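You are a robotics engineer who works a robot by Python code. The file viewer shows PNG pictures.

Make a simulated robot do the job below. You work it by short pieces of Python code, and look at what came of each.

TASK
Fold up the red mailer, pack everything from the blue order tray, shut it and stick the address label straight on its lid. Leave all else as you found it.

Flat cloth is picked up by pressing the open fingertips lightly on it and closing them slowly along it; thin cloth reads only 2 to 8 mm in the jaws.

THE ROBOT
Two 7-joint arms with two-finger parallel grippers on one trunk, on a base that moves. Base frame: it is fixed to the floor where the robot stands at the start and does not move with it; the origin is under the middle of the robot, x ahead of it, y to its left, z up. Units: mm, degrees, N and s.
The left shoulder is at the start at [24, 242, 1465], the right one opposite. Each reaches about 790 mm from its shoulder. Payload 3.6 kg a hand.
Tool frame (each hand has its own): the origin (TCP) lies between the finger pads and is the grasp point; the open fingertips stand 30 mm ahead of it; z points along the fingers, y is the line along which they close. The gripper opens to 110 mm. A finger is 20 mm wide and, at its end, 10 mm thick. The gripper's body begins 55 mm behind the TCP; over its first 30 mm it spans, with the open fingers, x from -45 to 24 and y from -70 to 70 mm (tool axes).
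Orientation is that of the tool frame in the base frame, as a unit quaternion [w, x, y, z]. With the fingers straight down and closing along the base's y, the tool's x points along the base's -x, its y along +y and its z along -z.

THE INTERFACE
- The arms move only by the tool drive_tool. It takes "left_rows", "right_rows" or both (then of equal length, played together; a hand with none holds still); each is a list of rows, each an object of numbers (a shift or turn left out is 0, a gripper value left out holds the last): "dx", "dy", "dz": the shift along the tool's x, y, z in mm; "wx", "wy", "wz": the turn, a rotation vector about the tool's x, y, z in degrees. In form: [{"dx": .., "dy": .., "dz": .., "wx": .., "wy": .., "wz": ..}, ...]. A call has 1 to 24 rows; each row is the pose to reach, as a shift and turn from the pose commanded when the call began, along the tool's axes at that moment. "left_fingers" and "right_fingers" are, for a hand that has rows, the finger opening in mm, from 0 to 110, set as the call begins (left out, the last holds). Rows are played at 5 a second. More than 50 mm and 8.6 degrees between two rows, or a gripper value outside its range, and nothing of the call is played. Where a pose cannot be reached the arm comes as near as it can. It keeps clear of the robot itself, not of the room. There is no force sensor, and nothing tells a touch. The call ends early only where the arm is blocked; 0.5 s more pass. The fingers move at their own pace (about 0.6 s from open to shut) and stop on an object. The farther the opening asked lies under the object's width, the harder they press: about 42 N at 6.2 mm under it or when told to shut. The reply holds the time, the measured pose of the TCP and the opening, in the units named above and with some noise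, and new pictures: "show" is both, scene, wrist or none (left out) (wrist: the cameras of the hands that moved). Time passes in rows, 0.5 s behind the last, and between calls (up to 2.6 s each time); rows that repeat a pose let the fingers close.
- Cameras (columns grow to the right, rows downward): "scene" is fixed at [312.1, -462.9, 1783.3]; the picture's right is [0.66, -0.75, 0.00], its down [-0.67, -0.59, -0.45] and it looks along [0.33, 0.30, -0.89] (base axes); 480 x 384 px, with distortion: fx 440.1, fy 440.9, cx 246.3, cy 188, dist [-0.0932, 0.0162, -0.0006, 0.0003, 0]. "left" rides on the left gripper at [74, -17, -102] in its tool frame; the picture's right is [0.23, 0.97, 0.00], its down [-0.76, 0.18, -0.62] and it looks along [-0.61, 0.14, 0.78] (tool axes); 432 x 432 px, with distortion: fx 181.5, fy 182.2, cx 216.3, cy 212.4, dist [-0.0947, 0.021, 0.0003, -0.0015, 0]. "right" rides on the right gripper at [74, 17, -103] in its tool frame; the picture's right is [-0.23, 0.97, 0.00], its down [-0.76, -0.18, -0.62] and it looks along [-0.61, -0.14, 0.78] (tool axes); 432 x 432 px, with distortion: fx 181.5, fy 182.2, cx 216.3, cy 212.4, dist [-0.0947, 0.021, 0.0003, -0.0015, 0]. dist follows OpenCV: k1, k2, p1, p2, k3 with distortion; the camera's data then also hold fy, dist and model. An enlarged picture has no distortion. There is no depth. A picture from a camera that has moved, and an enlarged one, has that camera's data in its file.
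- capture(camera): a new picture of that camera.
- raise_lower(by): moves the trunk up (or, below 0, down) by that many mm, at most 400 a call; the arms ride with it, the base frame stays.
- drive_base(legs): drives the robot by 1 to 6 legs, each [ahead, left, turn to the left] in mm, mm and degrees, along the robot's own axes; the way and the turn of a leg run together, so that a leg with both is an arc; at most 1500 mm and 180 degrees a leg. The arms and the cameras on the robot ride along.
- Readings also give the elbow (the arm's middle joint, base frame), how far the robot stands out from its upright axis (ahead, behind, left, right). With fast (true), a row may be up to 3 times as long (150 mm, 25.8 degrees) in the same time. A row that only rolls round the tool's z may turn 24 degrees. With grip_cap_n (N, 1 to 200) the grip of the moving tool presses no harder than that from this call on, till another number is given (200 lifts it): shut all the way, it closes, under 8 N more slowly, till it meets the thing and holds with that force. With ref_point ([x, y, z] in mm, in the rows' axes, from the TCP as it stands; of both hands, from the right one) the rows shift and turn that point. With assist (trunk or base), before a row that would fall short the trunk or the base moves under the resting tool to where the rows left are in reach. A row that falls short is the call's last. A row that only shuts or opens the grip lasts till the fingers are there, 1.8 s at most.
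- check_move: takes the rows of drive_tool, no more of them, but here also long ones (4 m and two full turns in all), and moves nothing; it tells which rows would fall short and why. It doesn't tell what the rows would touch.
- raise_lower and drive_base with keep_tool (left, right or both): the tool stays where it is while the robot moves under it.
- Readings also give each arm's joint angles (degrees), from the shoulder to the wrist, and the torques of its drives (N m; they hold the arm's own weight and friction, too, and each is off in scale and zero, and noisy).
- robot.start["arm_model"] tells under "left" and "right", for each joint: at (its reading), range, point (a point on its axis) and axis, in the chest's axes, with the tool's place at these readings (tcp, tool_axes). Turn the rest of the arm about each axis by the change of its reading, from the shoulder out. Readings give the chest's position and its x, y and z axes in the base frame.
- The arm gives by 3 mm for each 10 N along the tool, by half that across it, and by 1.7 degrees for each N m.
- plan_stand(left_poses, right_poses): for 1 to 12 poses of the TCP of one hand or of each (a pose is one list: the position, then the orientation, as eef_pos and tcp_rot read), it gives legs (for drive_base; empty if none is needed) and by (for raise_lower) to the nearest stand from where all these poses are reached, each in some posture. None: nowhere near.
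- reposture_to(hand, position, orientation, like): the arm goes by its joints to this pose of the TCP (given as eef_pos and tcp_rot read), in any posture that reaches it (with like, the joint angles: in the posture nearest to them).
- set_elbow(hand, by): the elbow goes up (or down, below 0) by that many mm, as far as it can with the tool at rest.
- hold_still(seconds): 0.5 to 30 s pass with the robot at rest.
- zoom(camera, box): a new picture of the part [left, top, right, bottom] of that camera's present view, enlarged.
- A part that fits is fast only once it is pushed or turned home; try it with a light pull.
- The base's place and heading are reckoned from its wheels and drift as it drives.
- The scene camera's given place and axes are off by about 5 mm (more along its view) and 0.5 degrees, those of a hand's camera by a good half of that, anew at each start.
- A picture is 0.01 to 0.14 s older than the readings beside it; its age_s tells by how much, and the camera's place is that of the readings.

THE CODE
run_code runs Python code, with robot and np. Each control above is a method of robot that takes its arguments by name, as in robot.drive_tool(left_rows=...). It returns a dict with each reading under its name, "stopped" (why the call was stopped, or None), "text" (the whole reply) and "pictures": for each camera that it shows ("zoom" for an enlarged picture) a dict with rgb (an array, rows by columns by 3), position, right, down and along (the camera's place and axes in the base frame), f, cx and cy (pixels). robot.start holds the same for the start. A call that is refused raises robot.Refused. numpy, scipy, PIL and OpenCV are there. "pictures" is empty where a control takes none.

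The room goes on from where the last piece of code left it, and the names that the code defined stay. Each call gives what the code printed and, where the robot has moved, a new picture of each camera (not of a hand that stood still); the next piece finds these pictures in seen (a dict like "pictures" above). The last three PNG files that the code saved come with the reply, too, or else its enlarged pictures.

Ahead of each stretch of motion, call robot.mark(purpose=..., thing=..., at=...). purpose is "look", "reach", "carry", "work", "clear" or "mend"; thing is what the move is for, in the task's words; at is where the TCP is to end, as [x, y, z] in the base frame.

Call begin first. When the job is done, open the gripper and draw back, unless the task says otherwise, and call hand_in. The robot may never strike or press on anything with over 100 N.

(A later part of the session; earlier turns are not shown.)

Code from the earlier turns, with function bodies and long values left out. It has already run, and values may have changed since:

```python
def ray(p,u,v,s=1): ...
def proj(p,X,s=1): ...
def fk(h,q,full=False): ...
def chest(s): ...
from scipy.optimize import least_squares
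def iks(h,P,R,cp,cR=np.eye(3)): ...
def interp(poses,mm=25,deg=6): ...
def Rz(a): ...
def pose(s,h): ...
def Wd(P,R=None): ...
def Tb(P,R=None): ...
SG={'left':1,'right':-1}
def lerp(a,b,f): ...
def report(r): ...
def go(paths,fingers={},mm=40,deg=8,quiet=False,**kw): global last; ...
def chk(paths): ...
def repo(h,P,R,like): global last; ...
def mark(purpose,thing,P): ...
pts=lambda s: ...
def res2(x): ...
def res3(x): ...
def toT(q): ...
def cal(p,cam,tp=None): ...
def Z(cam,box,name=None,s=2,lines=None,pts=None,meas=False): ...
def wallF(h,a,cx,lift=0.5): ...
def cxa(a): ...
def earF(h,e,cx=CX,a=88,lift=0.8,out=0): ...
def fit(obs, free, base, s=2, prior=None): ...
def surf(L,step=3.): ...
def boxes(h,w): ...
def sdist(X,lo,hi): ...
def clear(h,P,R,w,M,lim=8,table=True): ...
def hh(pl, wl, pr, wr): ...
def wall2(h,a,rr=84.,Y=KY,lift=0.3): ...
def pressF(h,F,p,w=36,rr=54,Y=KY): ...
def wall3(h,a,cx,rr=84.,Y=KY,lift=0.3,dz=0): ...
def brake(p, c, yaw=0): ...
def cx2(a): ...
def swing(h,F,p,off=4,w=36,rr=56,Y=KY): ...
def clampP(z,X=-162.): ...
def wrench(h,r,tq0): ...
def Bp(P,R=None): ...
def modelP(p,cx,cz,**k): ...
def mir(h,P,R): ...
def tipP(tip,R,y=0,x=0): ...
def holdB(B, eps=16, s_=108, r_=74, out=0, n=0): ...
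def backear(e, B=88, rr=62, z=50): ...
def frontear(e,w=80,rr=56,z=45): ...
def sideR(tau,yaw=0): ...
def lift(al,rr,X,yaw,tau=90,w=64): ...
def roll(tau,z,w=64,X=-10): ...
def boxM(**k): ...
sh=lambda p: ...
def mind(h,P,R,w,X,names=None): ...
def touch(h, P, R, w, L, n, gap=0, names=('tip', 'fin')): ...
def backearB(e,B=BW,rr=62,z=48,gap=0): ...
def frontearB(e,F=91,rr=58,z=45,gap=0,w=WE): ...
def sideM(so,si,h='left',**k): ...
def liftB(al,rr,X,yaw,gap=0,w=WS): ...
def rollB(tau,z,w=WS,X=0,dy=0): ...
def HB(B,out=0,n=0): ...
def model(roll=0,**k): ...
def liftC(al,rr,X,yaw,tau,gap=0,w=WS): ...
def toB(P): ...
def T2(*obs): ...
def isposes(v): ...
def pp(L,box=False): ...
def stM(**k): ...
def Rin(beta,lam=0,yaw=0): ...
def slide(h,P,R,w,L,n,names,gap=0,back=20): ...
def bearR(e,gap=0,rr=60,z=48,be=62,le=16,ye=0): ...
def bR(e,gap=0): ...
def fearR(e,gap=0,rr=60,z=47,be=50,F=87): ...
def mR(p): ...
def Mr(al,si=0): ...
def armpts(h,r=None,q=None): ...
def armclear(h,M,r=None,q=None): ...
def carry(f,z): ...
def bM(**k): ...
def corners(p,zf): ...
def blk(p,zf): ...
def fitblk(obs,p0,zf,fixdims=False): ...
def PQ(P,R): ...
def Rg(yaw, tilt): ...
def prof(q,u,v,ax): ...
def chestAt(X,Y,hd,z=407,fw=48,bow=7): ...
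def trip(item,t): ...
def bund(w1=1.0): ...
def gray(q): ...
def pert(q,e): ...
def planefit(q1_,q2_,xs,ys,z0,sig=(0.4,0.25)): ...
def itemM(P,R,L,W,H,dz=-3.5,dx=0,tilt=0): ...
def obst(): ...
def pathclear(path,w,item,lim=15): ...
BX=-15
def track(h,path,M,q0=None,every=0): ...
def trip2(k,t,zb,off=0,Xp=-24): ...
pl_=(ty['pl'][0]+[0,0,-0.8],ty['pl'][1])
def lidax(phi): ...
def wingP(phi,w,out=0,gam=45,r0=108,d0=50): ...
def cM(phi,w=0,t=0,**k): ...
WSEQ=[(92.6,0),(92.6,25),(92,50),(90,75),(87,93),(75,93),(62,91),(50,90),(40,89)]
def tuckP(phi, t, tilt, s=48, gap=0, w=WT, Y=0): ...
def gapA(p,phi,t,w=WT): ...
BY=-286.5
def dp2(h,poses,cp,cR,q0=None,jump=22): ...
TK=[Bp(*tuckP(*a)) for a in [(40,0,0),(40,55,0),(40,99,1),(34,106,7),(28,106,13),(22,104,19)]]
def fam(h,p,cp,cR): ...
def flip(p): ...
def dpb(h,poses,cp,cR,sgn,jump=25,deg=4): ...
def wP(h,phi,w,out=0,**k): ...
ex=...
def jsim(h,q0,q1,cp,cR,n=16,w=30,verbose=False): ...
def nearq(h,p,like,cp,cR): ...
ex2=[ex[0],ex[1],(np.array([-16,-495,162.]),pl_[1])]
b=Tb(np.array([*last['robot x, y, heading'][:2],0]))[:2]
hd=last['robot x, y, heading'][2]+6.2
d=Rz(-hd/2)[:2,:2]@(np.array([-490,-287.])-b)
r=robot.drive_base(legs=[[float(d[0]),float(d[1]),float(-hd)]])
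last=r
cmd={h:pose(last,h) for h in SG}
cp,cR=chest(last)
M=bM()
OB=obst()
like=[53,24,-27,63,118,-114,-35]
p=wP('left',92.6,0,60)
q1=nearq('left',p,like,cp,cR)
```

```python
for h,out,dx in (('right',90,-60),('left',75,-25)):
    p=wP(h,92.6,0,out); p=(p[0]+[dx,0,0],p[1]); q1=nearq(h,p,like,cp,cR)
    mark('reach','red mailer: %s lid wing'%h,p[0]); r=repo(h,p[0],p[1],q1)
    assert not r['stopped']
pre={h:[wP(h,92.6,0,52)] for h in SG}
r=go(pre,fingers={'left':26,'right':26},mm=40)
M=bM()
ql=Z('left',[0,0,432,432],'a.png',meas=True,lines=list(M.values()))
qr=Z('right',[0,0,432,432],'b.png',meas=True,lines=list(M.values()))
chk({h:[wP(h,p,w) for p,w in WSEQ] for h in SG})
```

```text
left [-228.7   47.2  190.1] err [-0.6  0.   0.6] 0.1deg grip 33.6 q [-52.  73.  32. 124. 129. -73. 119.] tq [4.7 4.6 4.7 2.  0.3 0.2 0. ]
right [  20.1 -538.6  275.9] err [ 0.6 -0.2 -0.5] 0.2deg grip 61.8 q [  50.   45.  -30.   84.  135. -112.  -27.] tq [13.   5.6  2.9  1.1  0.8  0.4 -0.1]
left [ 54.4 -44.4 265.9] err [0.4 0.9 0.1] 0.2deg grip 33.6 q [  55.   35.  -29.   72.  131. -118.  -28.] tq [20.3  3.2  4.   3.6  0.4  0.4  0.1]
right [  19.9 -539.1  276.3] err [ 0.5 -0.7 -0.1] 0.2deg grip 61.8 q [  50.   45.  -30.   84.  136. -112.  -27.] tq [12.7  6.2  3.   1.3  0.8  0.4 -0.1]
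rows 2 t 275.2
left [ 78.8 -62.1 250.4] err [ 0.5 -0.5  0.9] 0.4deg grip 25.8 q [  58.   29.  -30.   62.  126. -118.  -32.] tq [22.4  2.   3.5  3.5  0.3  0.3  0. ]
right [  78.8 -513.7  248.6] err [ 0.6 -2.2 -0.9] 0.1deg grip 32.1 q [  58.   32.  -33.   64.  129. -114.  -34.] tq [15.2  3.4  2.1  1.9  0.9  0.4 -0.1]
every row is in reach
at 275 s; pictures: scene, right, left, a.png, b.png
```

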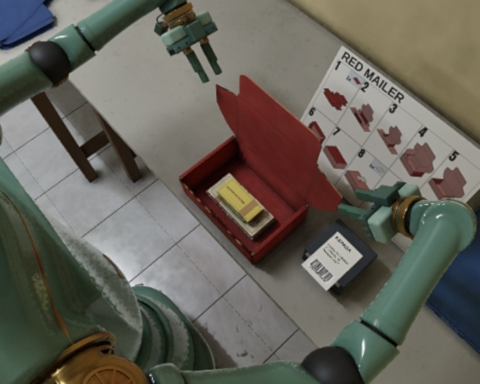

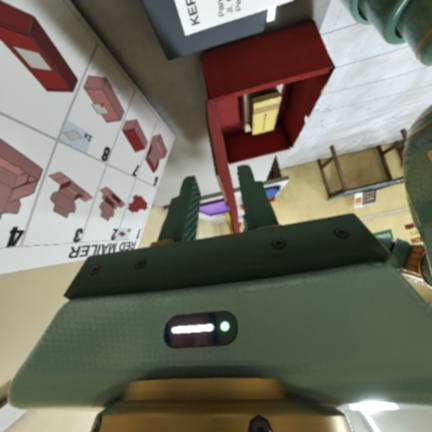

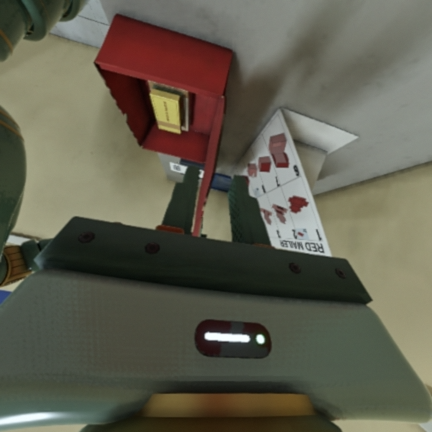

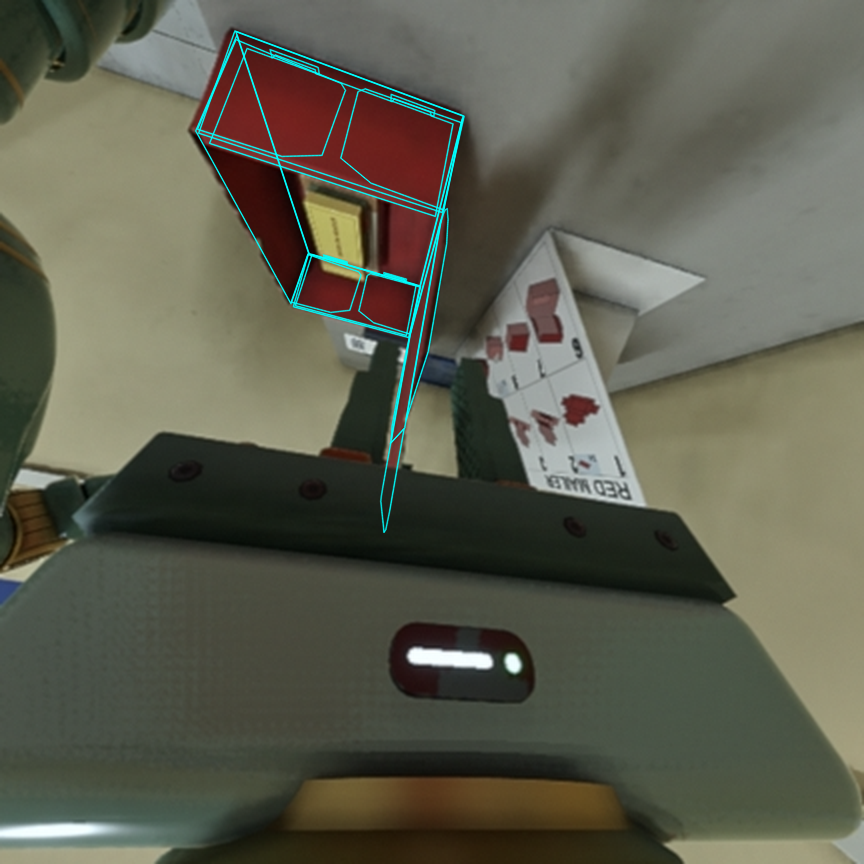

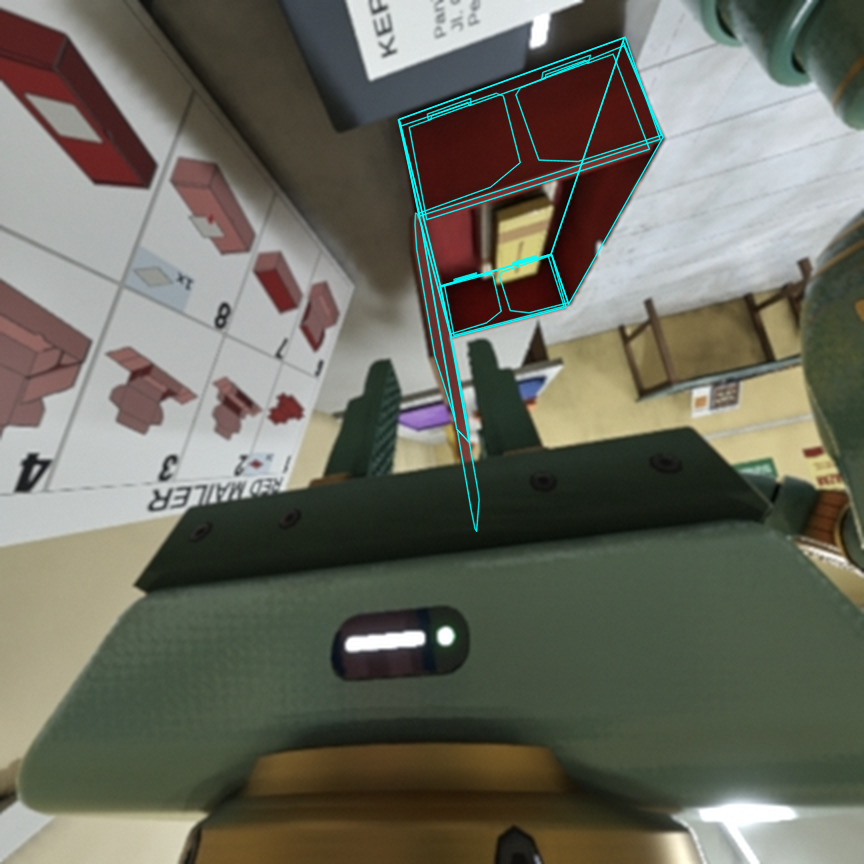

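```python
ks=['outL','outR','wingL','wingR','lid','back']
ql=Z('left',[85,5,285,205],'a.png',meas=True,lines=[M[k] for k in ks])
qr=Z('right',[160,5,360,205],'b.png',meas=True,lines=[M[k] for k in ks])
qs=Z('scene',[200,65,360,225],'c.png',lines=[M[k] for k in ks+['tuck']])
```

```text
at 275 s; pictures: a.png, b.png, c.png
```

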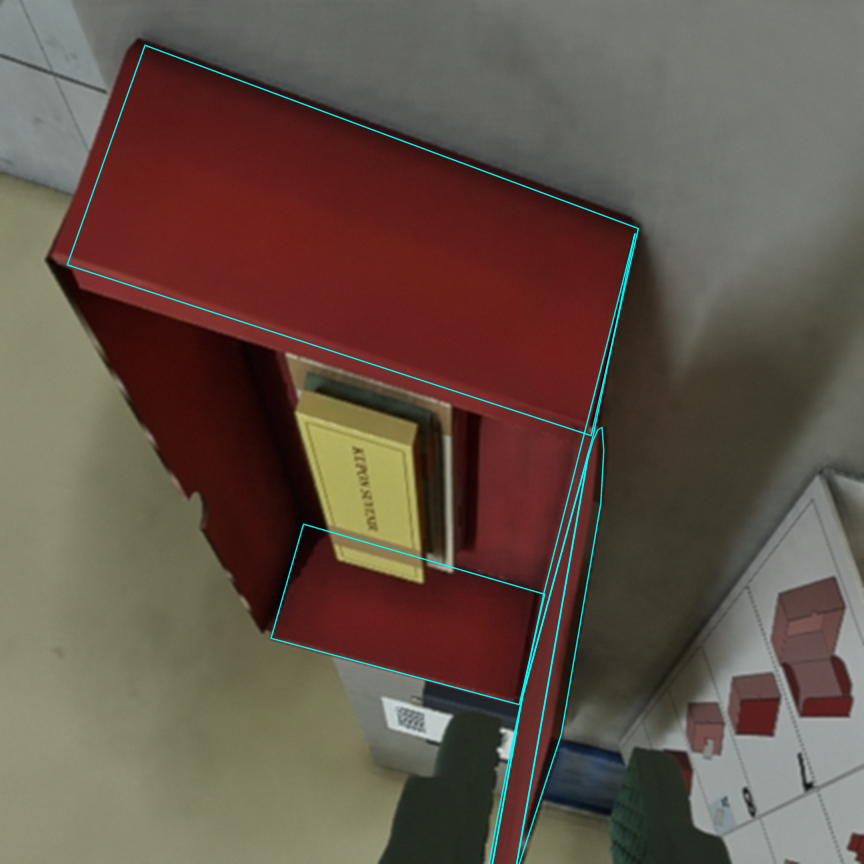

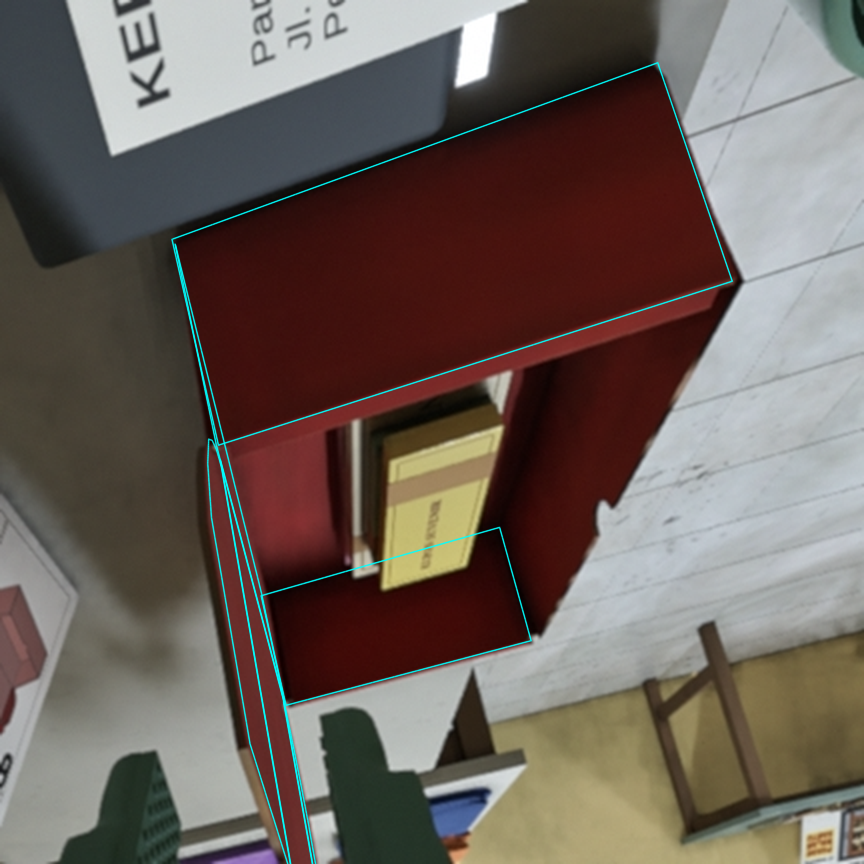

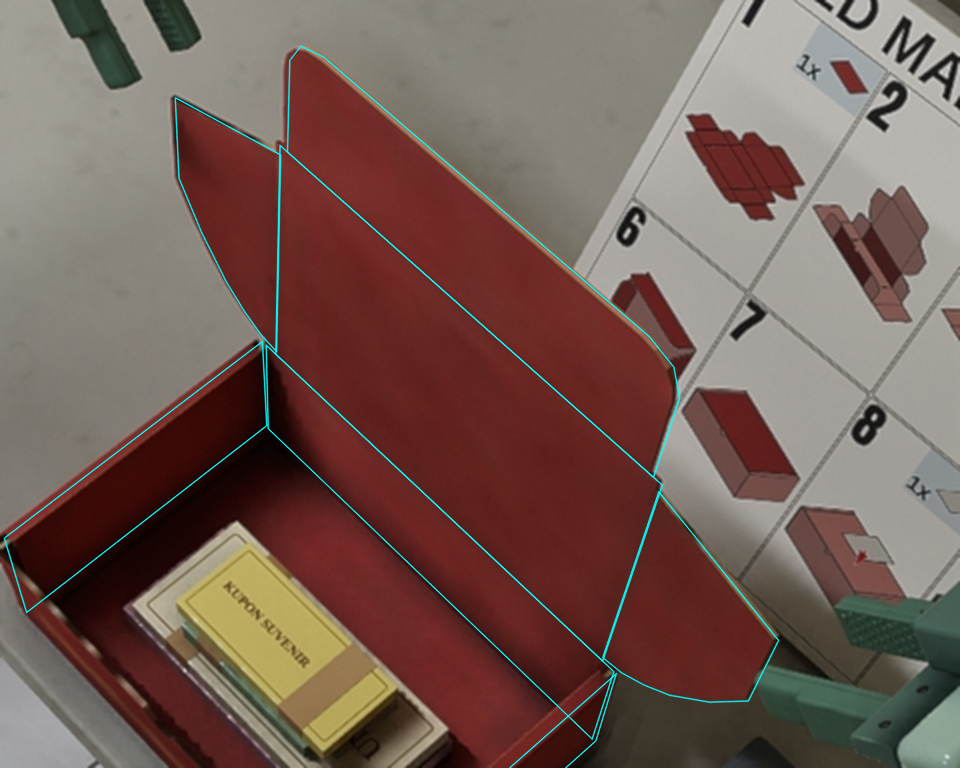

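```python
ob=[(ql,(-85,128.2,0.5),139,40),(ql,(85,128.2,0.5),638,223),(ql,(-85,128.2,86.5),55,257),(ql,(85,128.2,86.5),590,430),(ql,(-89,-125,84),263,633),
    (qr,(85,-128.2,0.5),172,238),(qr,(-85,-128.2,0.5),658,62),(qr,(-85,-128.2,86.5),735,284),(qr,(85,-128.2,86.5),215,449),(qr,(-89,125,84),541,637)]
def f(x): return np.concatenate([proj(q,Rz(x[2])@np.array(p,float)+[x[0],x[1],x[3]],2)[0]-[u,v] for q,p,u,v in ob])
so=least_squares(f,[BX,BY,0,0]); print(so.x,so.fun.round(0))
for q,uv in ((qr,(243,747)),(qr,(201,462)),(ql,(558,733)),(ql,(600,440))):
    for Yw in ((-191,-129) if q is qr else (191,129)):
        o,d=ray(q,*uv,2); t=(so.x[1]+Yw-o[1])/d[1]; print(Yw,(o+t*d).round(1),end='  ')
    print()
print(M['wingR'][5],M['wingL'][5],M['wingR'][1])
```

```text
[ -15.5 -285.4    0.2    0.9] [-1. -4. -1. -3.  3.  4. -2.  2.  1. -0. -0.  2.  0. -1. -1. -1.  4.  0. -3. -1.]
-191 [  78.5 -476.4  215.9]  -129 [  83.9 -414.4  194.8]  
-191 [  73.6 -476.4  140.9]  -129 [  77.1 -414.4   91. ]  
191 [ 76.  -94.4 216.1]  129 [  80.9 -156.4  193.4]  
191 [ 70.6 -94.4 141.7]  129 [  73.3 -156.4   89.2]  
[  74.1 -477.5  156.8] [ 74.1 -95.5 156.8] [  71.  -415.5   88.9]
at 275 s; pictures: none, as the robot has not moved
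```

```python
BX,BY,BYAW=-15.4,-285.5,0.35
gp={h:[wP(h,92.6,0,20),wP(h,92.6,0,0)] for h in SG}
mark('reach','red mailer: lid wings',gp['right'][-1][0])
r=go(gp,mm=32)
ql=Z('left',[150,100,290,240],'a.png',meas=True); qr=Z('right',[150,100,290,240],'b.png',meas=True)
mark('work','red mailer: pinch the lid wings',gp['right'][-1][0])
r=go({h:gp[h][-1:] for h in SG},fingers={'left':0,'right':0},grip_cap_n=28)
qs=Z('scene',[190,55,380,235],'c.png',lines=[bM()[k] for k in ['wingL','wingR','lid','tuck','outL']])
```

```text
rows 3 t 276.4
left [ 74.9 -97.2 212. ] err [-0.1 -0.4 -0.8] 0.4deg grip 25.8 q [  54.   25.  -30.   64.  119. -111.  -35.] tq [21.7  1.7  3.3  4.1  0.3  0.4  0.1]
right [  76.6 -473.3  213. ] err [-0.7 -0.1  0.2] 0.2deg grip 26.1 q [  54.   28.  -34.   64.  122. -108.  -37.] tq [14.3  3.9  2.2  2.3  0.8  0.4 -0.1]
rows 1 t 278.1
left [ 75.4 -96.8 211.8] err [ 0.4 -0.1 -1. ] 0.4deg grip 2.2 q [  53.   25.  -29.   64.  119. -111.  -36.] tq [20.2  2.1  2.4  3.6  0.1 -0.1  0.1]
right [  77.  -473.2  212.8] err [-0.4 -0.   0. ] 0.3deg grip 2.2 q [  54.   28.  -34.   64.  121. -108.  -38.] tq [13.6  3.7  2.3  1.8  1.   0.2 -0.1]
at 278 s; pictures: scene, right, left, a.png, b.png, c.png
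```

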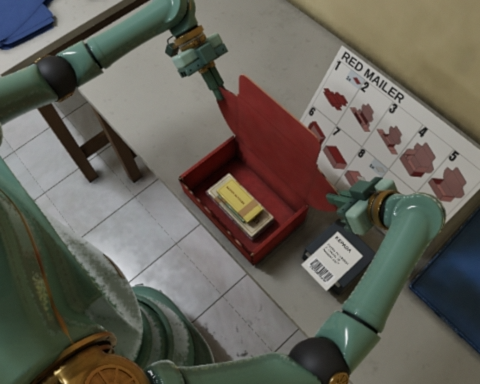

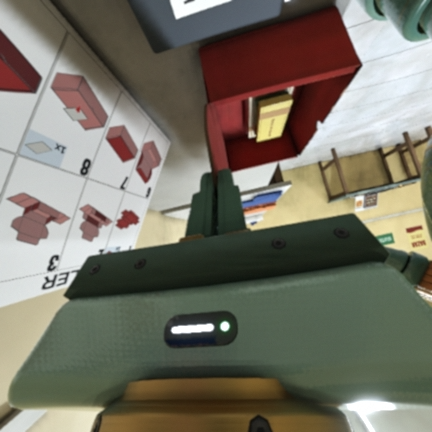

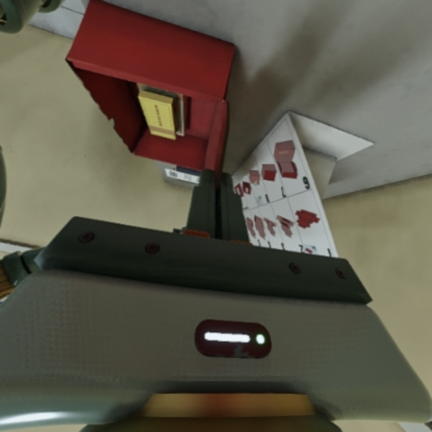

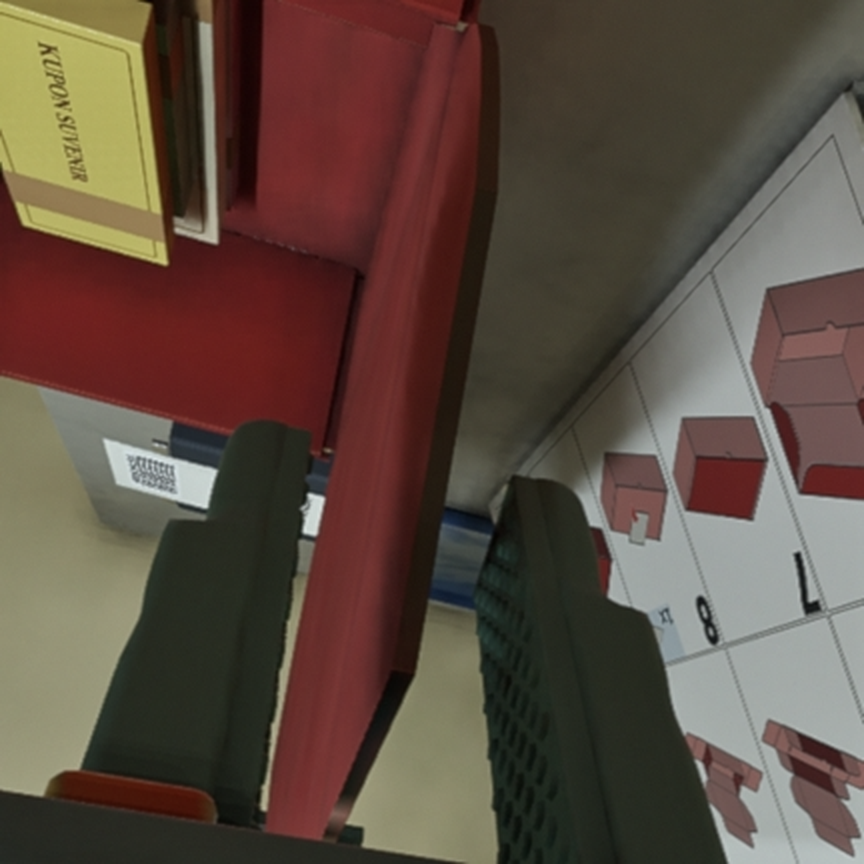

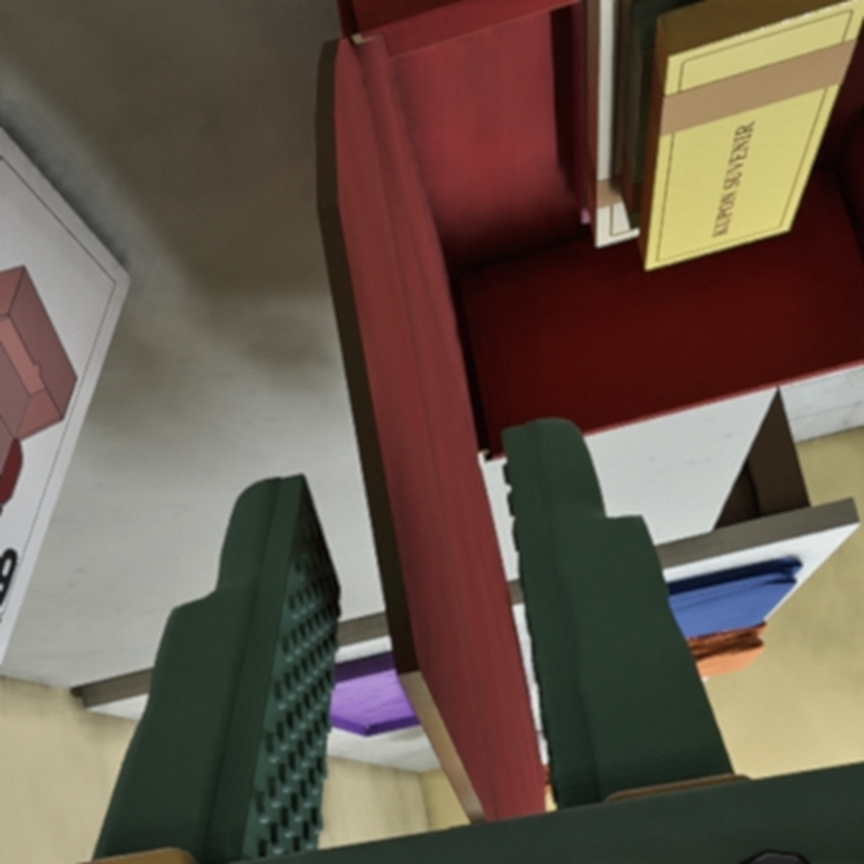

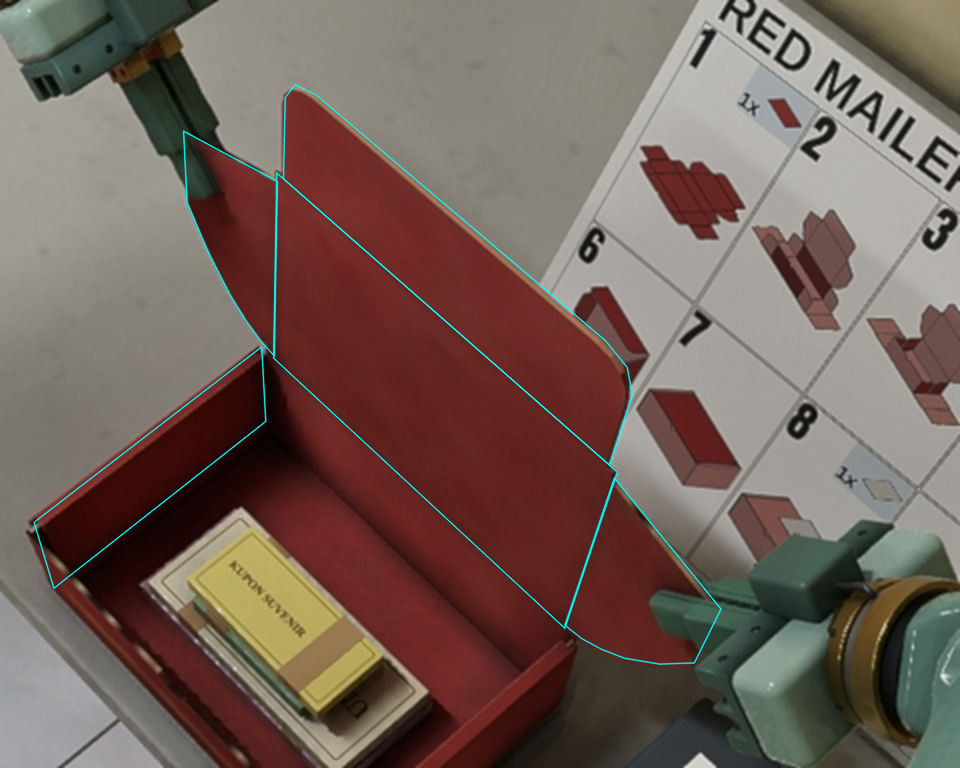

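```python
ws=np.linspace(0,96,17)[1:]
pth={h:[wP(h,92.6,w) for w in ws] for h in SG}
mark('work','red mailer: fold the lid wings in',pth['right'][-1][0])
r=go(pth,mm=40,deg=8.4)
Mw=cM(92.6,93,bx=BX,by=BY,yaw=BYAW)
ql=Z('left',[60,0,360,300],'a.png',meas=True,lines=[Mw[k] for k in ('wingL','inL','lid')]); qr=Z('right',[70,0,370,300],'b.png',meas=True,lines=[Mw[k] for k in ('wingR','inR','lid')])
qs=Z('scene',[170,55,380,265],'c.png',lines=[Mw[k] for k in ['wingL','wingR','lid','tuck','outL','outR']])
```

```text
rows 16 t 281.9
left [   6.  -176.1  215.6] err [ 1.2 -0.3 -0.4] 0.4deg grip 2.2 q [  26.    6.  -35.  116.   30. -120.   79.] tq [12.8 -1.4  1.1  4.2 -0.3  0.2  0. ]
right [   6.2 -394.4  215.3] err [ 0.2  0.5 -0.7] 0.2deg grip 2.3 q [  27.    9.  -36.  116.   32. -120.   82.] tq [10.8 -2.3  0.8  3.4 -0.7 -0.  -0.1]
at 282 s; pictures: scene, right, left, a.png, b.png, c.png
```

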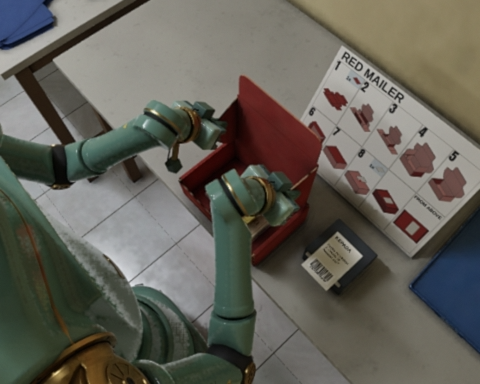

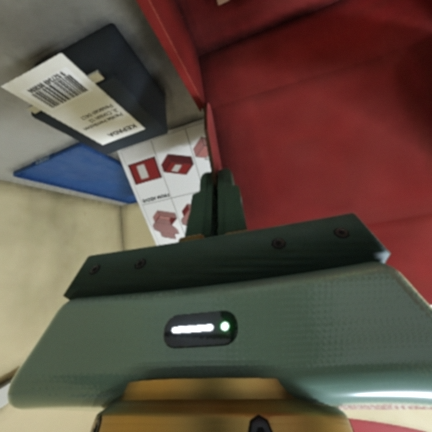

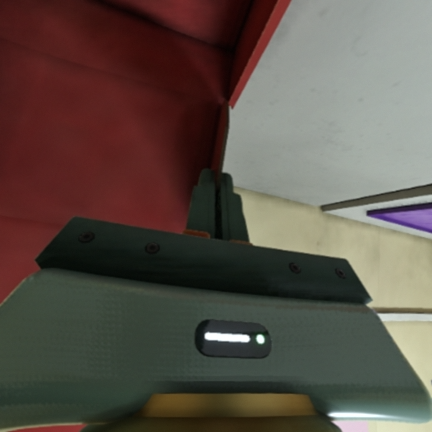

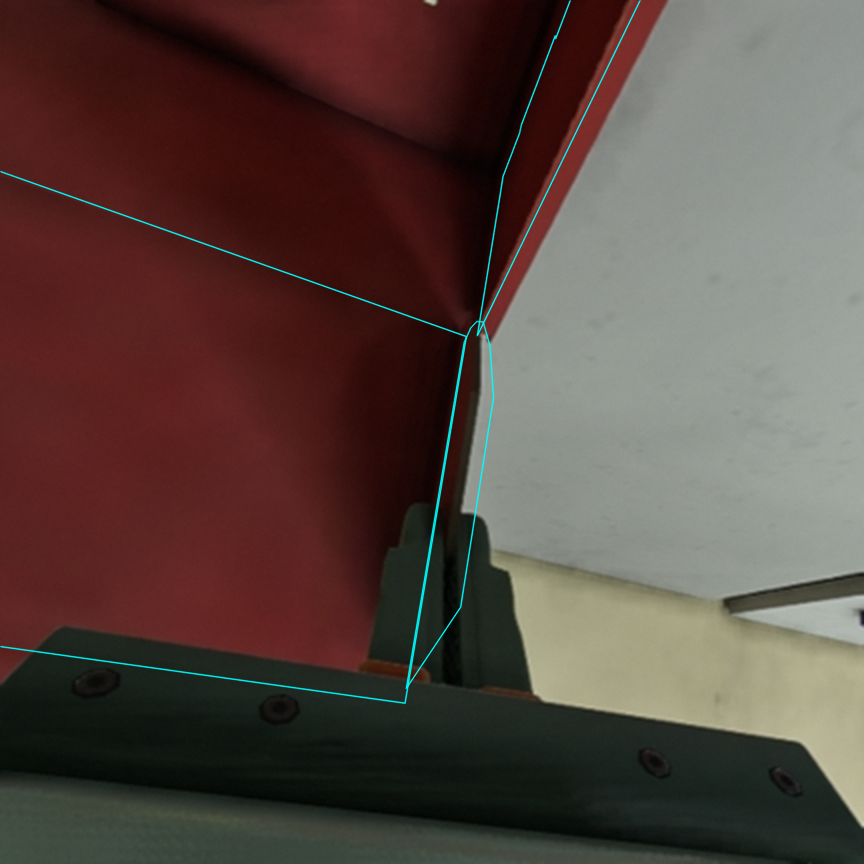

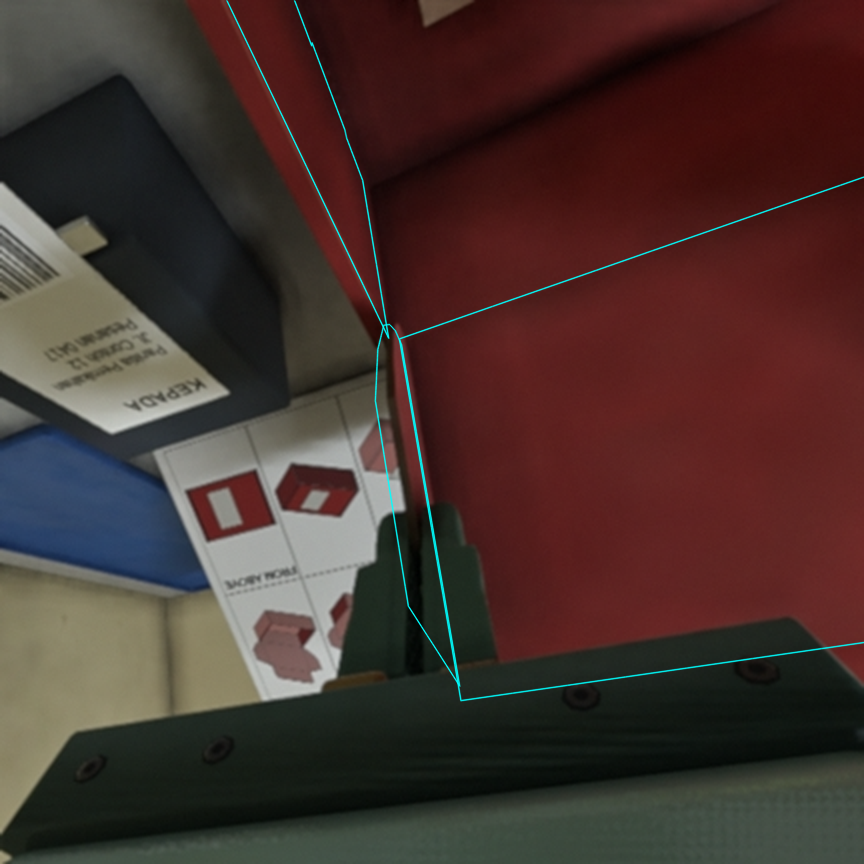

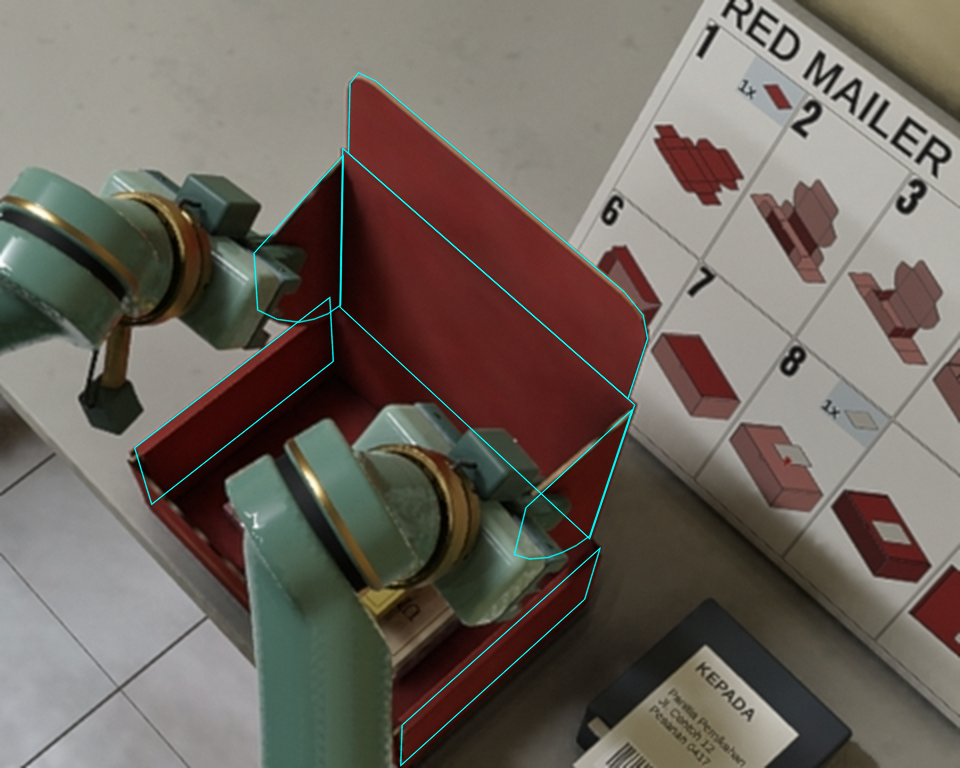

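```python
def wP2(h,phi,w,out=0):
    P,R=wP(h,phi,w,out); return (P+[np.interp(phi,[70,92.6],[-1.5,0]),0,0],R)
ph=np.linspace(92.6,58,7)[1:]
pth={h:[wP2(h,p,np.interp(p,[58,92.6],[92.5,96])) for p in ph] for h in SG}
mark('work','red mailer: lower the lid, wings inside',pth['right'][-1][0])
r=go(pth,mm=40,deg=8.4)
Mw=cM(58,92.5,bx=BX,by=BY,yaw=BYAW,Bk=90,lid=32)
ql=Z('left',[60,0,360,300],'a.png',meas=True,lines=[Mw[k] for k in ('wingL','inL','front')]); qr=Z('right',[70,0,370,300],'b.png',meas=True,lines=[Mw[k] for k in ('wingR','inR','front')])
qs=Z('scene',[160,80,345,265],'c.png',lines=[Mw[k] for k in ['wingL','wingR','lid','tuck','outL','outR']])
```

```text
rows 6 t 283.5
left [ -60.3 -171.9  157.5] err [ 0.4 -0.   1.9] 0.4deg grip 2.2 q [ 14.  28. -62. 116. -30. -81. 104.] tq [ 5.8 -0.   1.2  4.5 -0.2  0.1  0.1]
right [ -59.9 -402.2  155.2] err [-0.6 -2.6 -0.4] 0.5deg grip 2.3 q [ 15.  30. -63. 116. -30. -82. 106.] tq [ 5.5 -0.2  1.1  3.3 -1.  -0.1 -0.1]
at 284 s; pictures: scene, right, left, a.png, b.png, c.png
```

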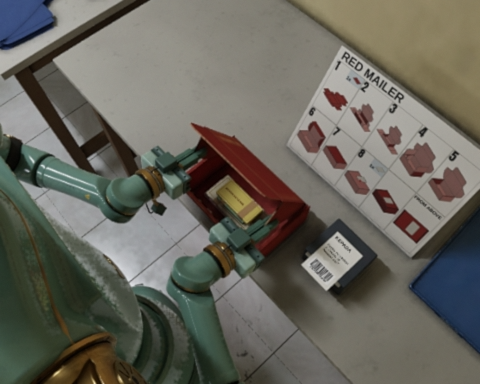

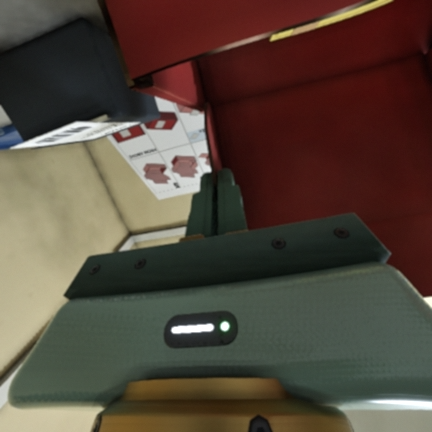

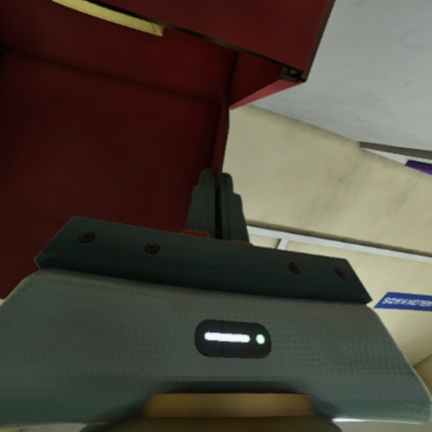

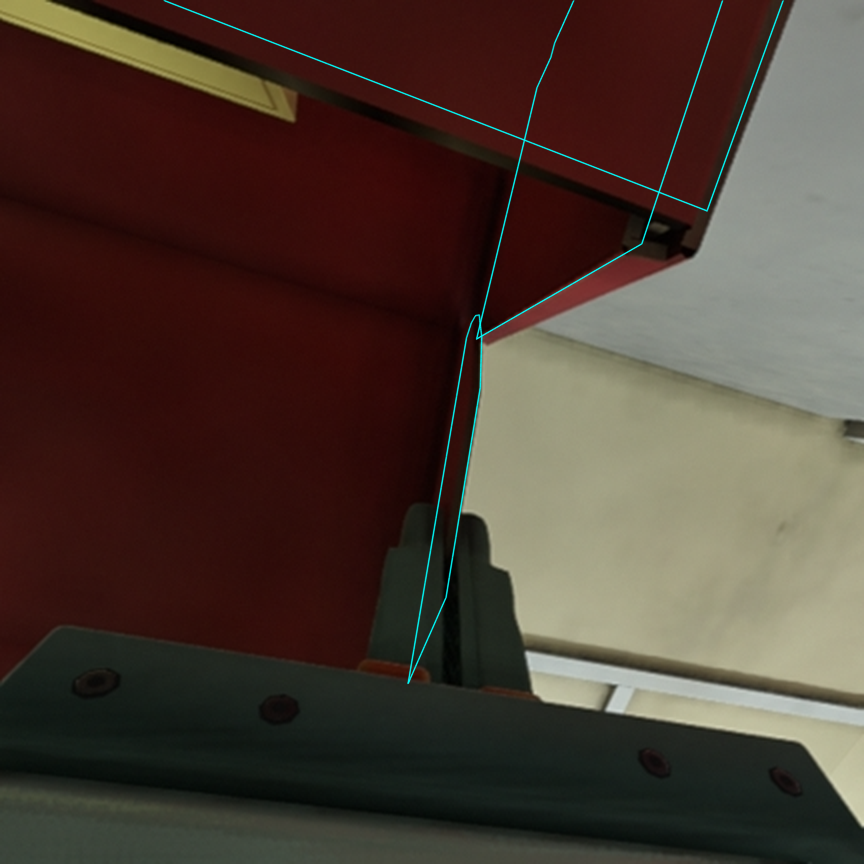

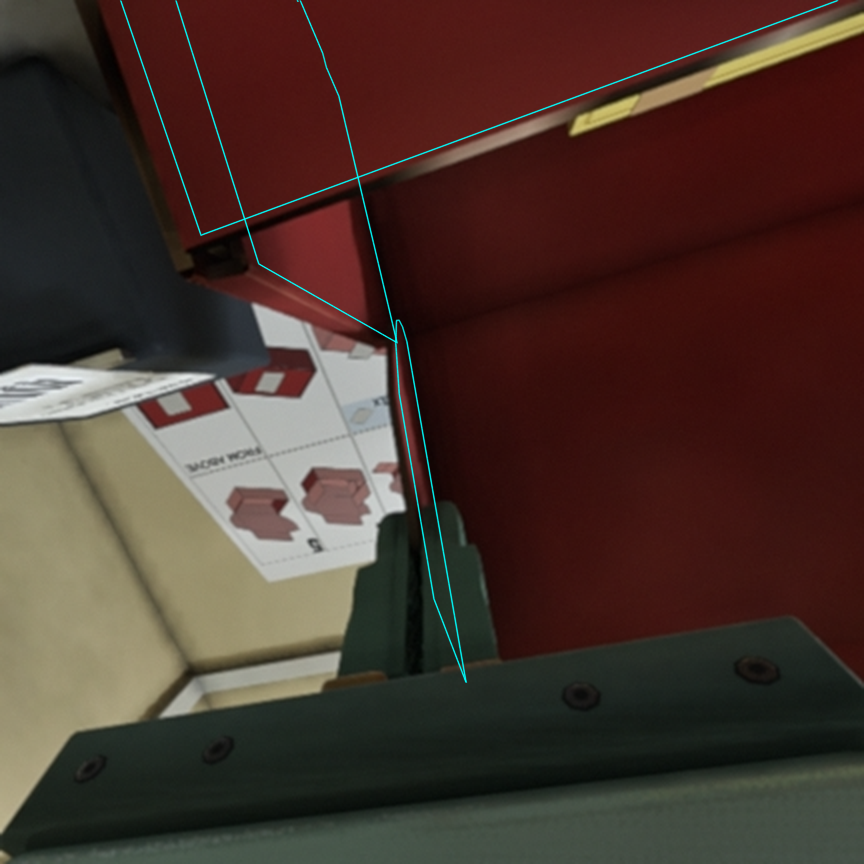

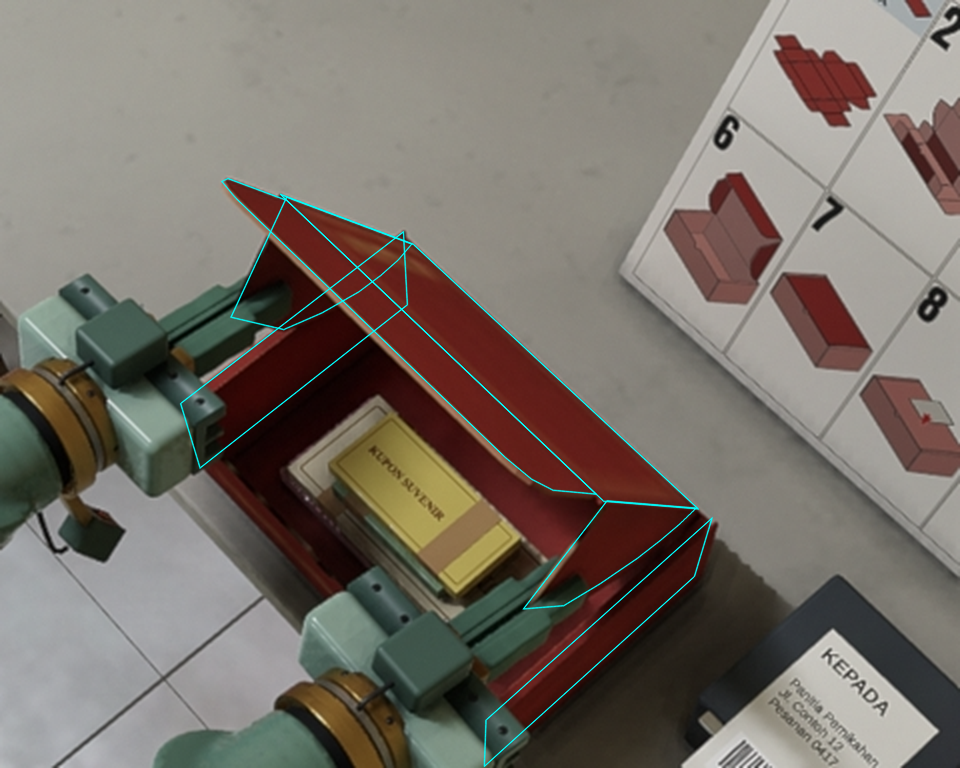

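```python
qlab2=Z('right',[0,95,170,165],'c.png',meas=True)
ph=np.linspace(58,41,4)[1:]
pth={h:[wP2(h,p,np.interp(p,[41,58],[90.5,92.5])) for p in ph] for h in SG}
mark('work','red mailer: lower the lid, wings inside',pth['right'][-1][0])
r=go(pth,mm=40,deg=8.4)
Mw=cM(41,90.5,bx=BX,by=BY,yaw=BYAW,Bk=90,lid=49,F=89)
qr=Z('right',[0,0,432,432],'b.png',meas=True,lines=[Mw[k] for k in ('wingR','outR','front')])
qs=Z('scene',[160,100,330,270],'a.png',lines=[Mw[k] for k in ['wingL','wingR','lid','tuck','outL','outR','front']])
```

```text
rows 3 t 284.6
left [ -74.9 -169.5  117.2] err [ 1.2 -0.   2.5] 0.3deg grip 2.3 q [ 12.  27. -68.  98. -61. -79. 130.] tq [ 4.7  0.1 -0.1  3.7 -0.2  0.1  0.1]
right [ -75.  -402.9  115.4] err [-0.3 -0.6  0.7] 0.5deg grip 2.2 q [ 14.  28. -70.  98. -59. -82. 132.] tq [ 5.2  0.7  0.7  3.1 -1.1 -0.7 -0.1]
at 285 s; pictures: scene, right, left, c.png, b.png, a.png
```

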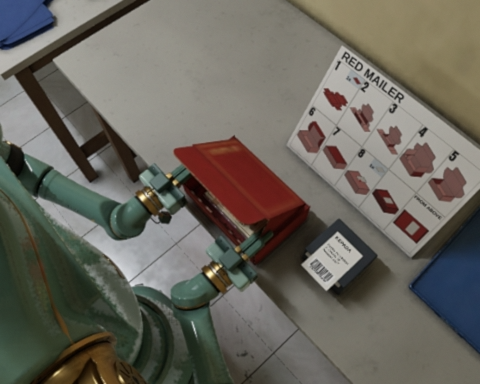

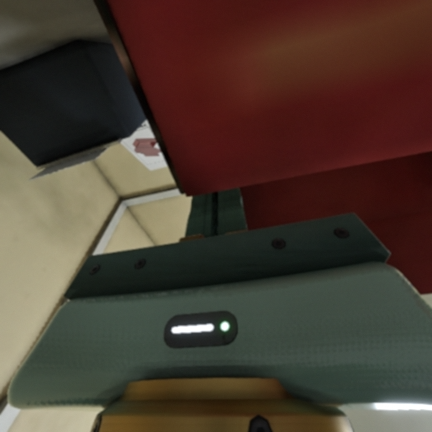

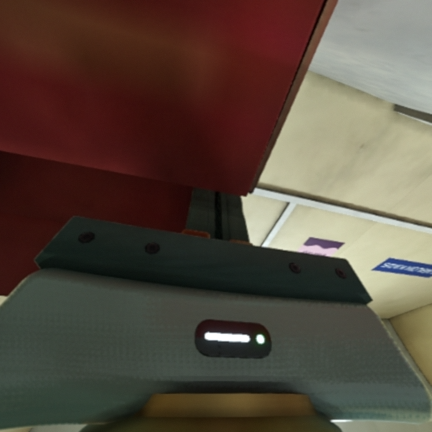

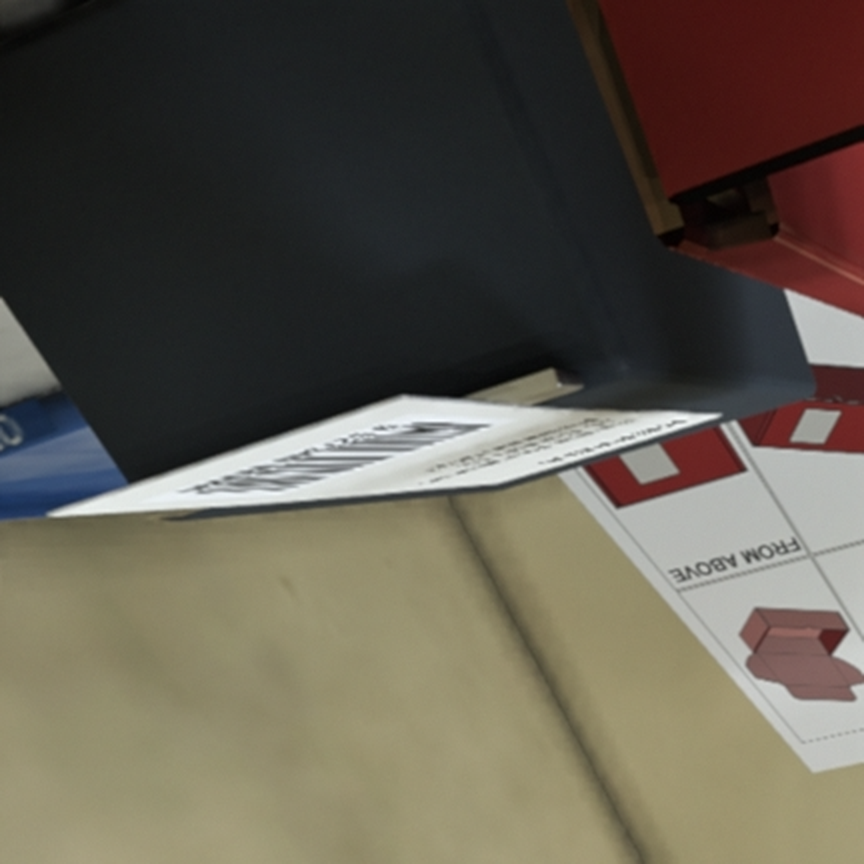

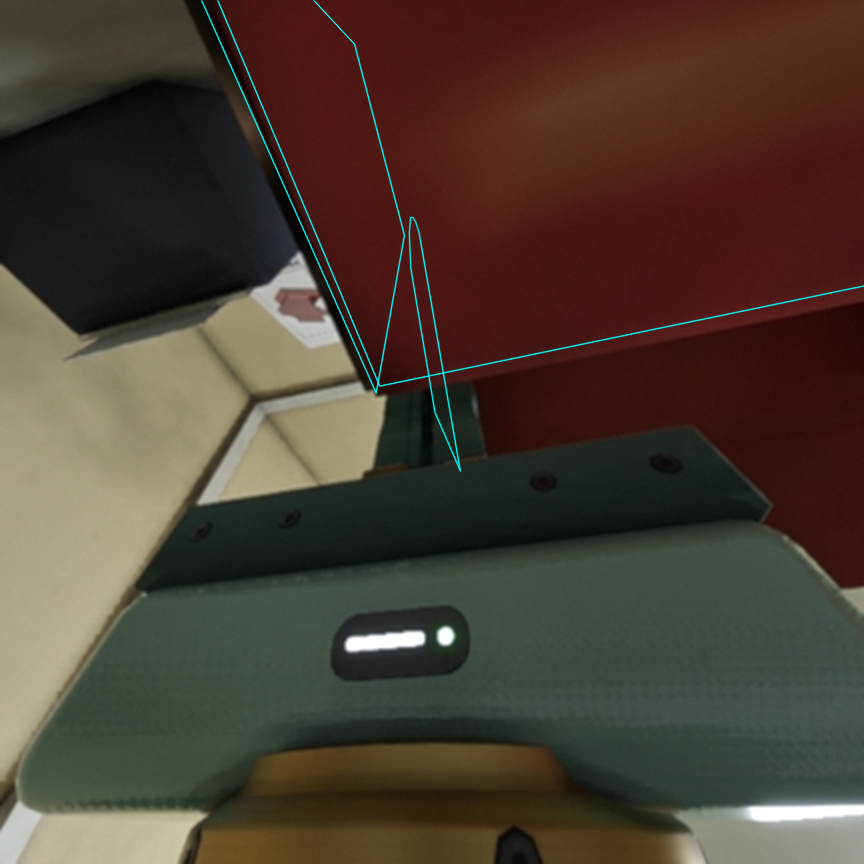

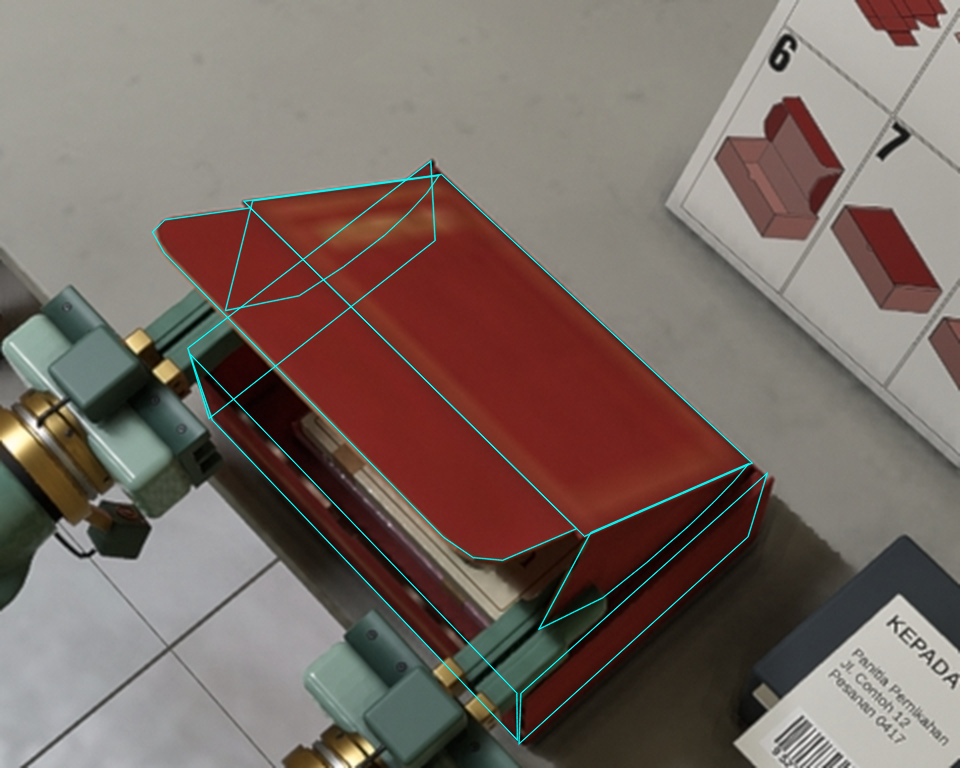

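```python
HX=84.4
def cM(phi,w=0,t=0,**k):
    d=dict(bx=0,F=89,Bk=90,eF=(90,90),eB=(90,90),so=(90,90),si=(180,180),lid=90-phi,wing=(w,w),tuck=t); d.update(k); return model(**d)
def cT(phi,t=0,**k): return cM(phi,89,t,bx=BX,by=BY,yaw=BYAW,**k)
p0=Tb(*cmd['right']); T0=Bp(*tuckP(41,0,0,gap=7))
w1=(p0[0]-p0[1][:,2]*46,p0[1])
Rk=lambda f: lerp(p0,T0,f)[1]
wy=[w1,(np.array([-150,-440,160.]),Rk(0.25)),(np.array([-140,-455,235.]),Rk(0.55)),(np.array([-95,-410,290.]),Rk(0.82)),(np.array([-55,-335,288.]),Rk(1)),T0]
print(T0[0]); M=cT(41); pl=Tb(*cmd['left'])
for P,R in interp([p0]+wy):
    c=clear('right',P,R,20,M,lim=14)+clear('right',P,R,70,M,lim=14)*(np.linalg.norm(P-p0[0])>47); d=hh(pl,3,(P,R),70)
    if c or d[0]<40: print(P.round(0),c,d)
TKs=[(41,0,0),(41,15,0),(41,30,0),(41,45,0),(41,60,0),(41,75,0),(41,88,0.5),(41,97,0.5)]
TK=[Bp(*tuckP(*a)) for a in TKs]
for a,p in zip(TKs,TK): print(a,p[0].round(0),np.round(gapA(tuckP(*a),a[0],a[1]),1),clear('right',*p,70,cT(a[0],a[1]),lim=8),hh(pl,3,p,70))
chk({'right':wy+TK+[Bp(*tuckP(*a)) for a in [(34,106,7),(28,106,13),(22,104,19)]]})
```

```text
[ -43.4 -285.7  261.5]
Traceback (most recent call last):
  File "code186", line 11, in <module>
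    c=clear('right',P,R,20,M,lim=14)+clear('right',P,R,70,M,lim=14)*(np.linalg.norm(P-p0[0])>47); d=hh(pl,3,(P,R),70)
                                     ~~~~~~~~~~~~~~~~~~~~~~~~~~~~~~^^~~~~~~~~~~~~~~~~~~~~~~~~~~~
TypeError: can't multiply sequence by non-int of type 'numpy.bool'
at 285 s; pictures: none, as the robot has not moved
```

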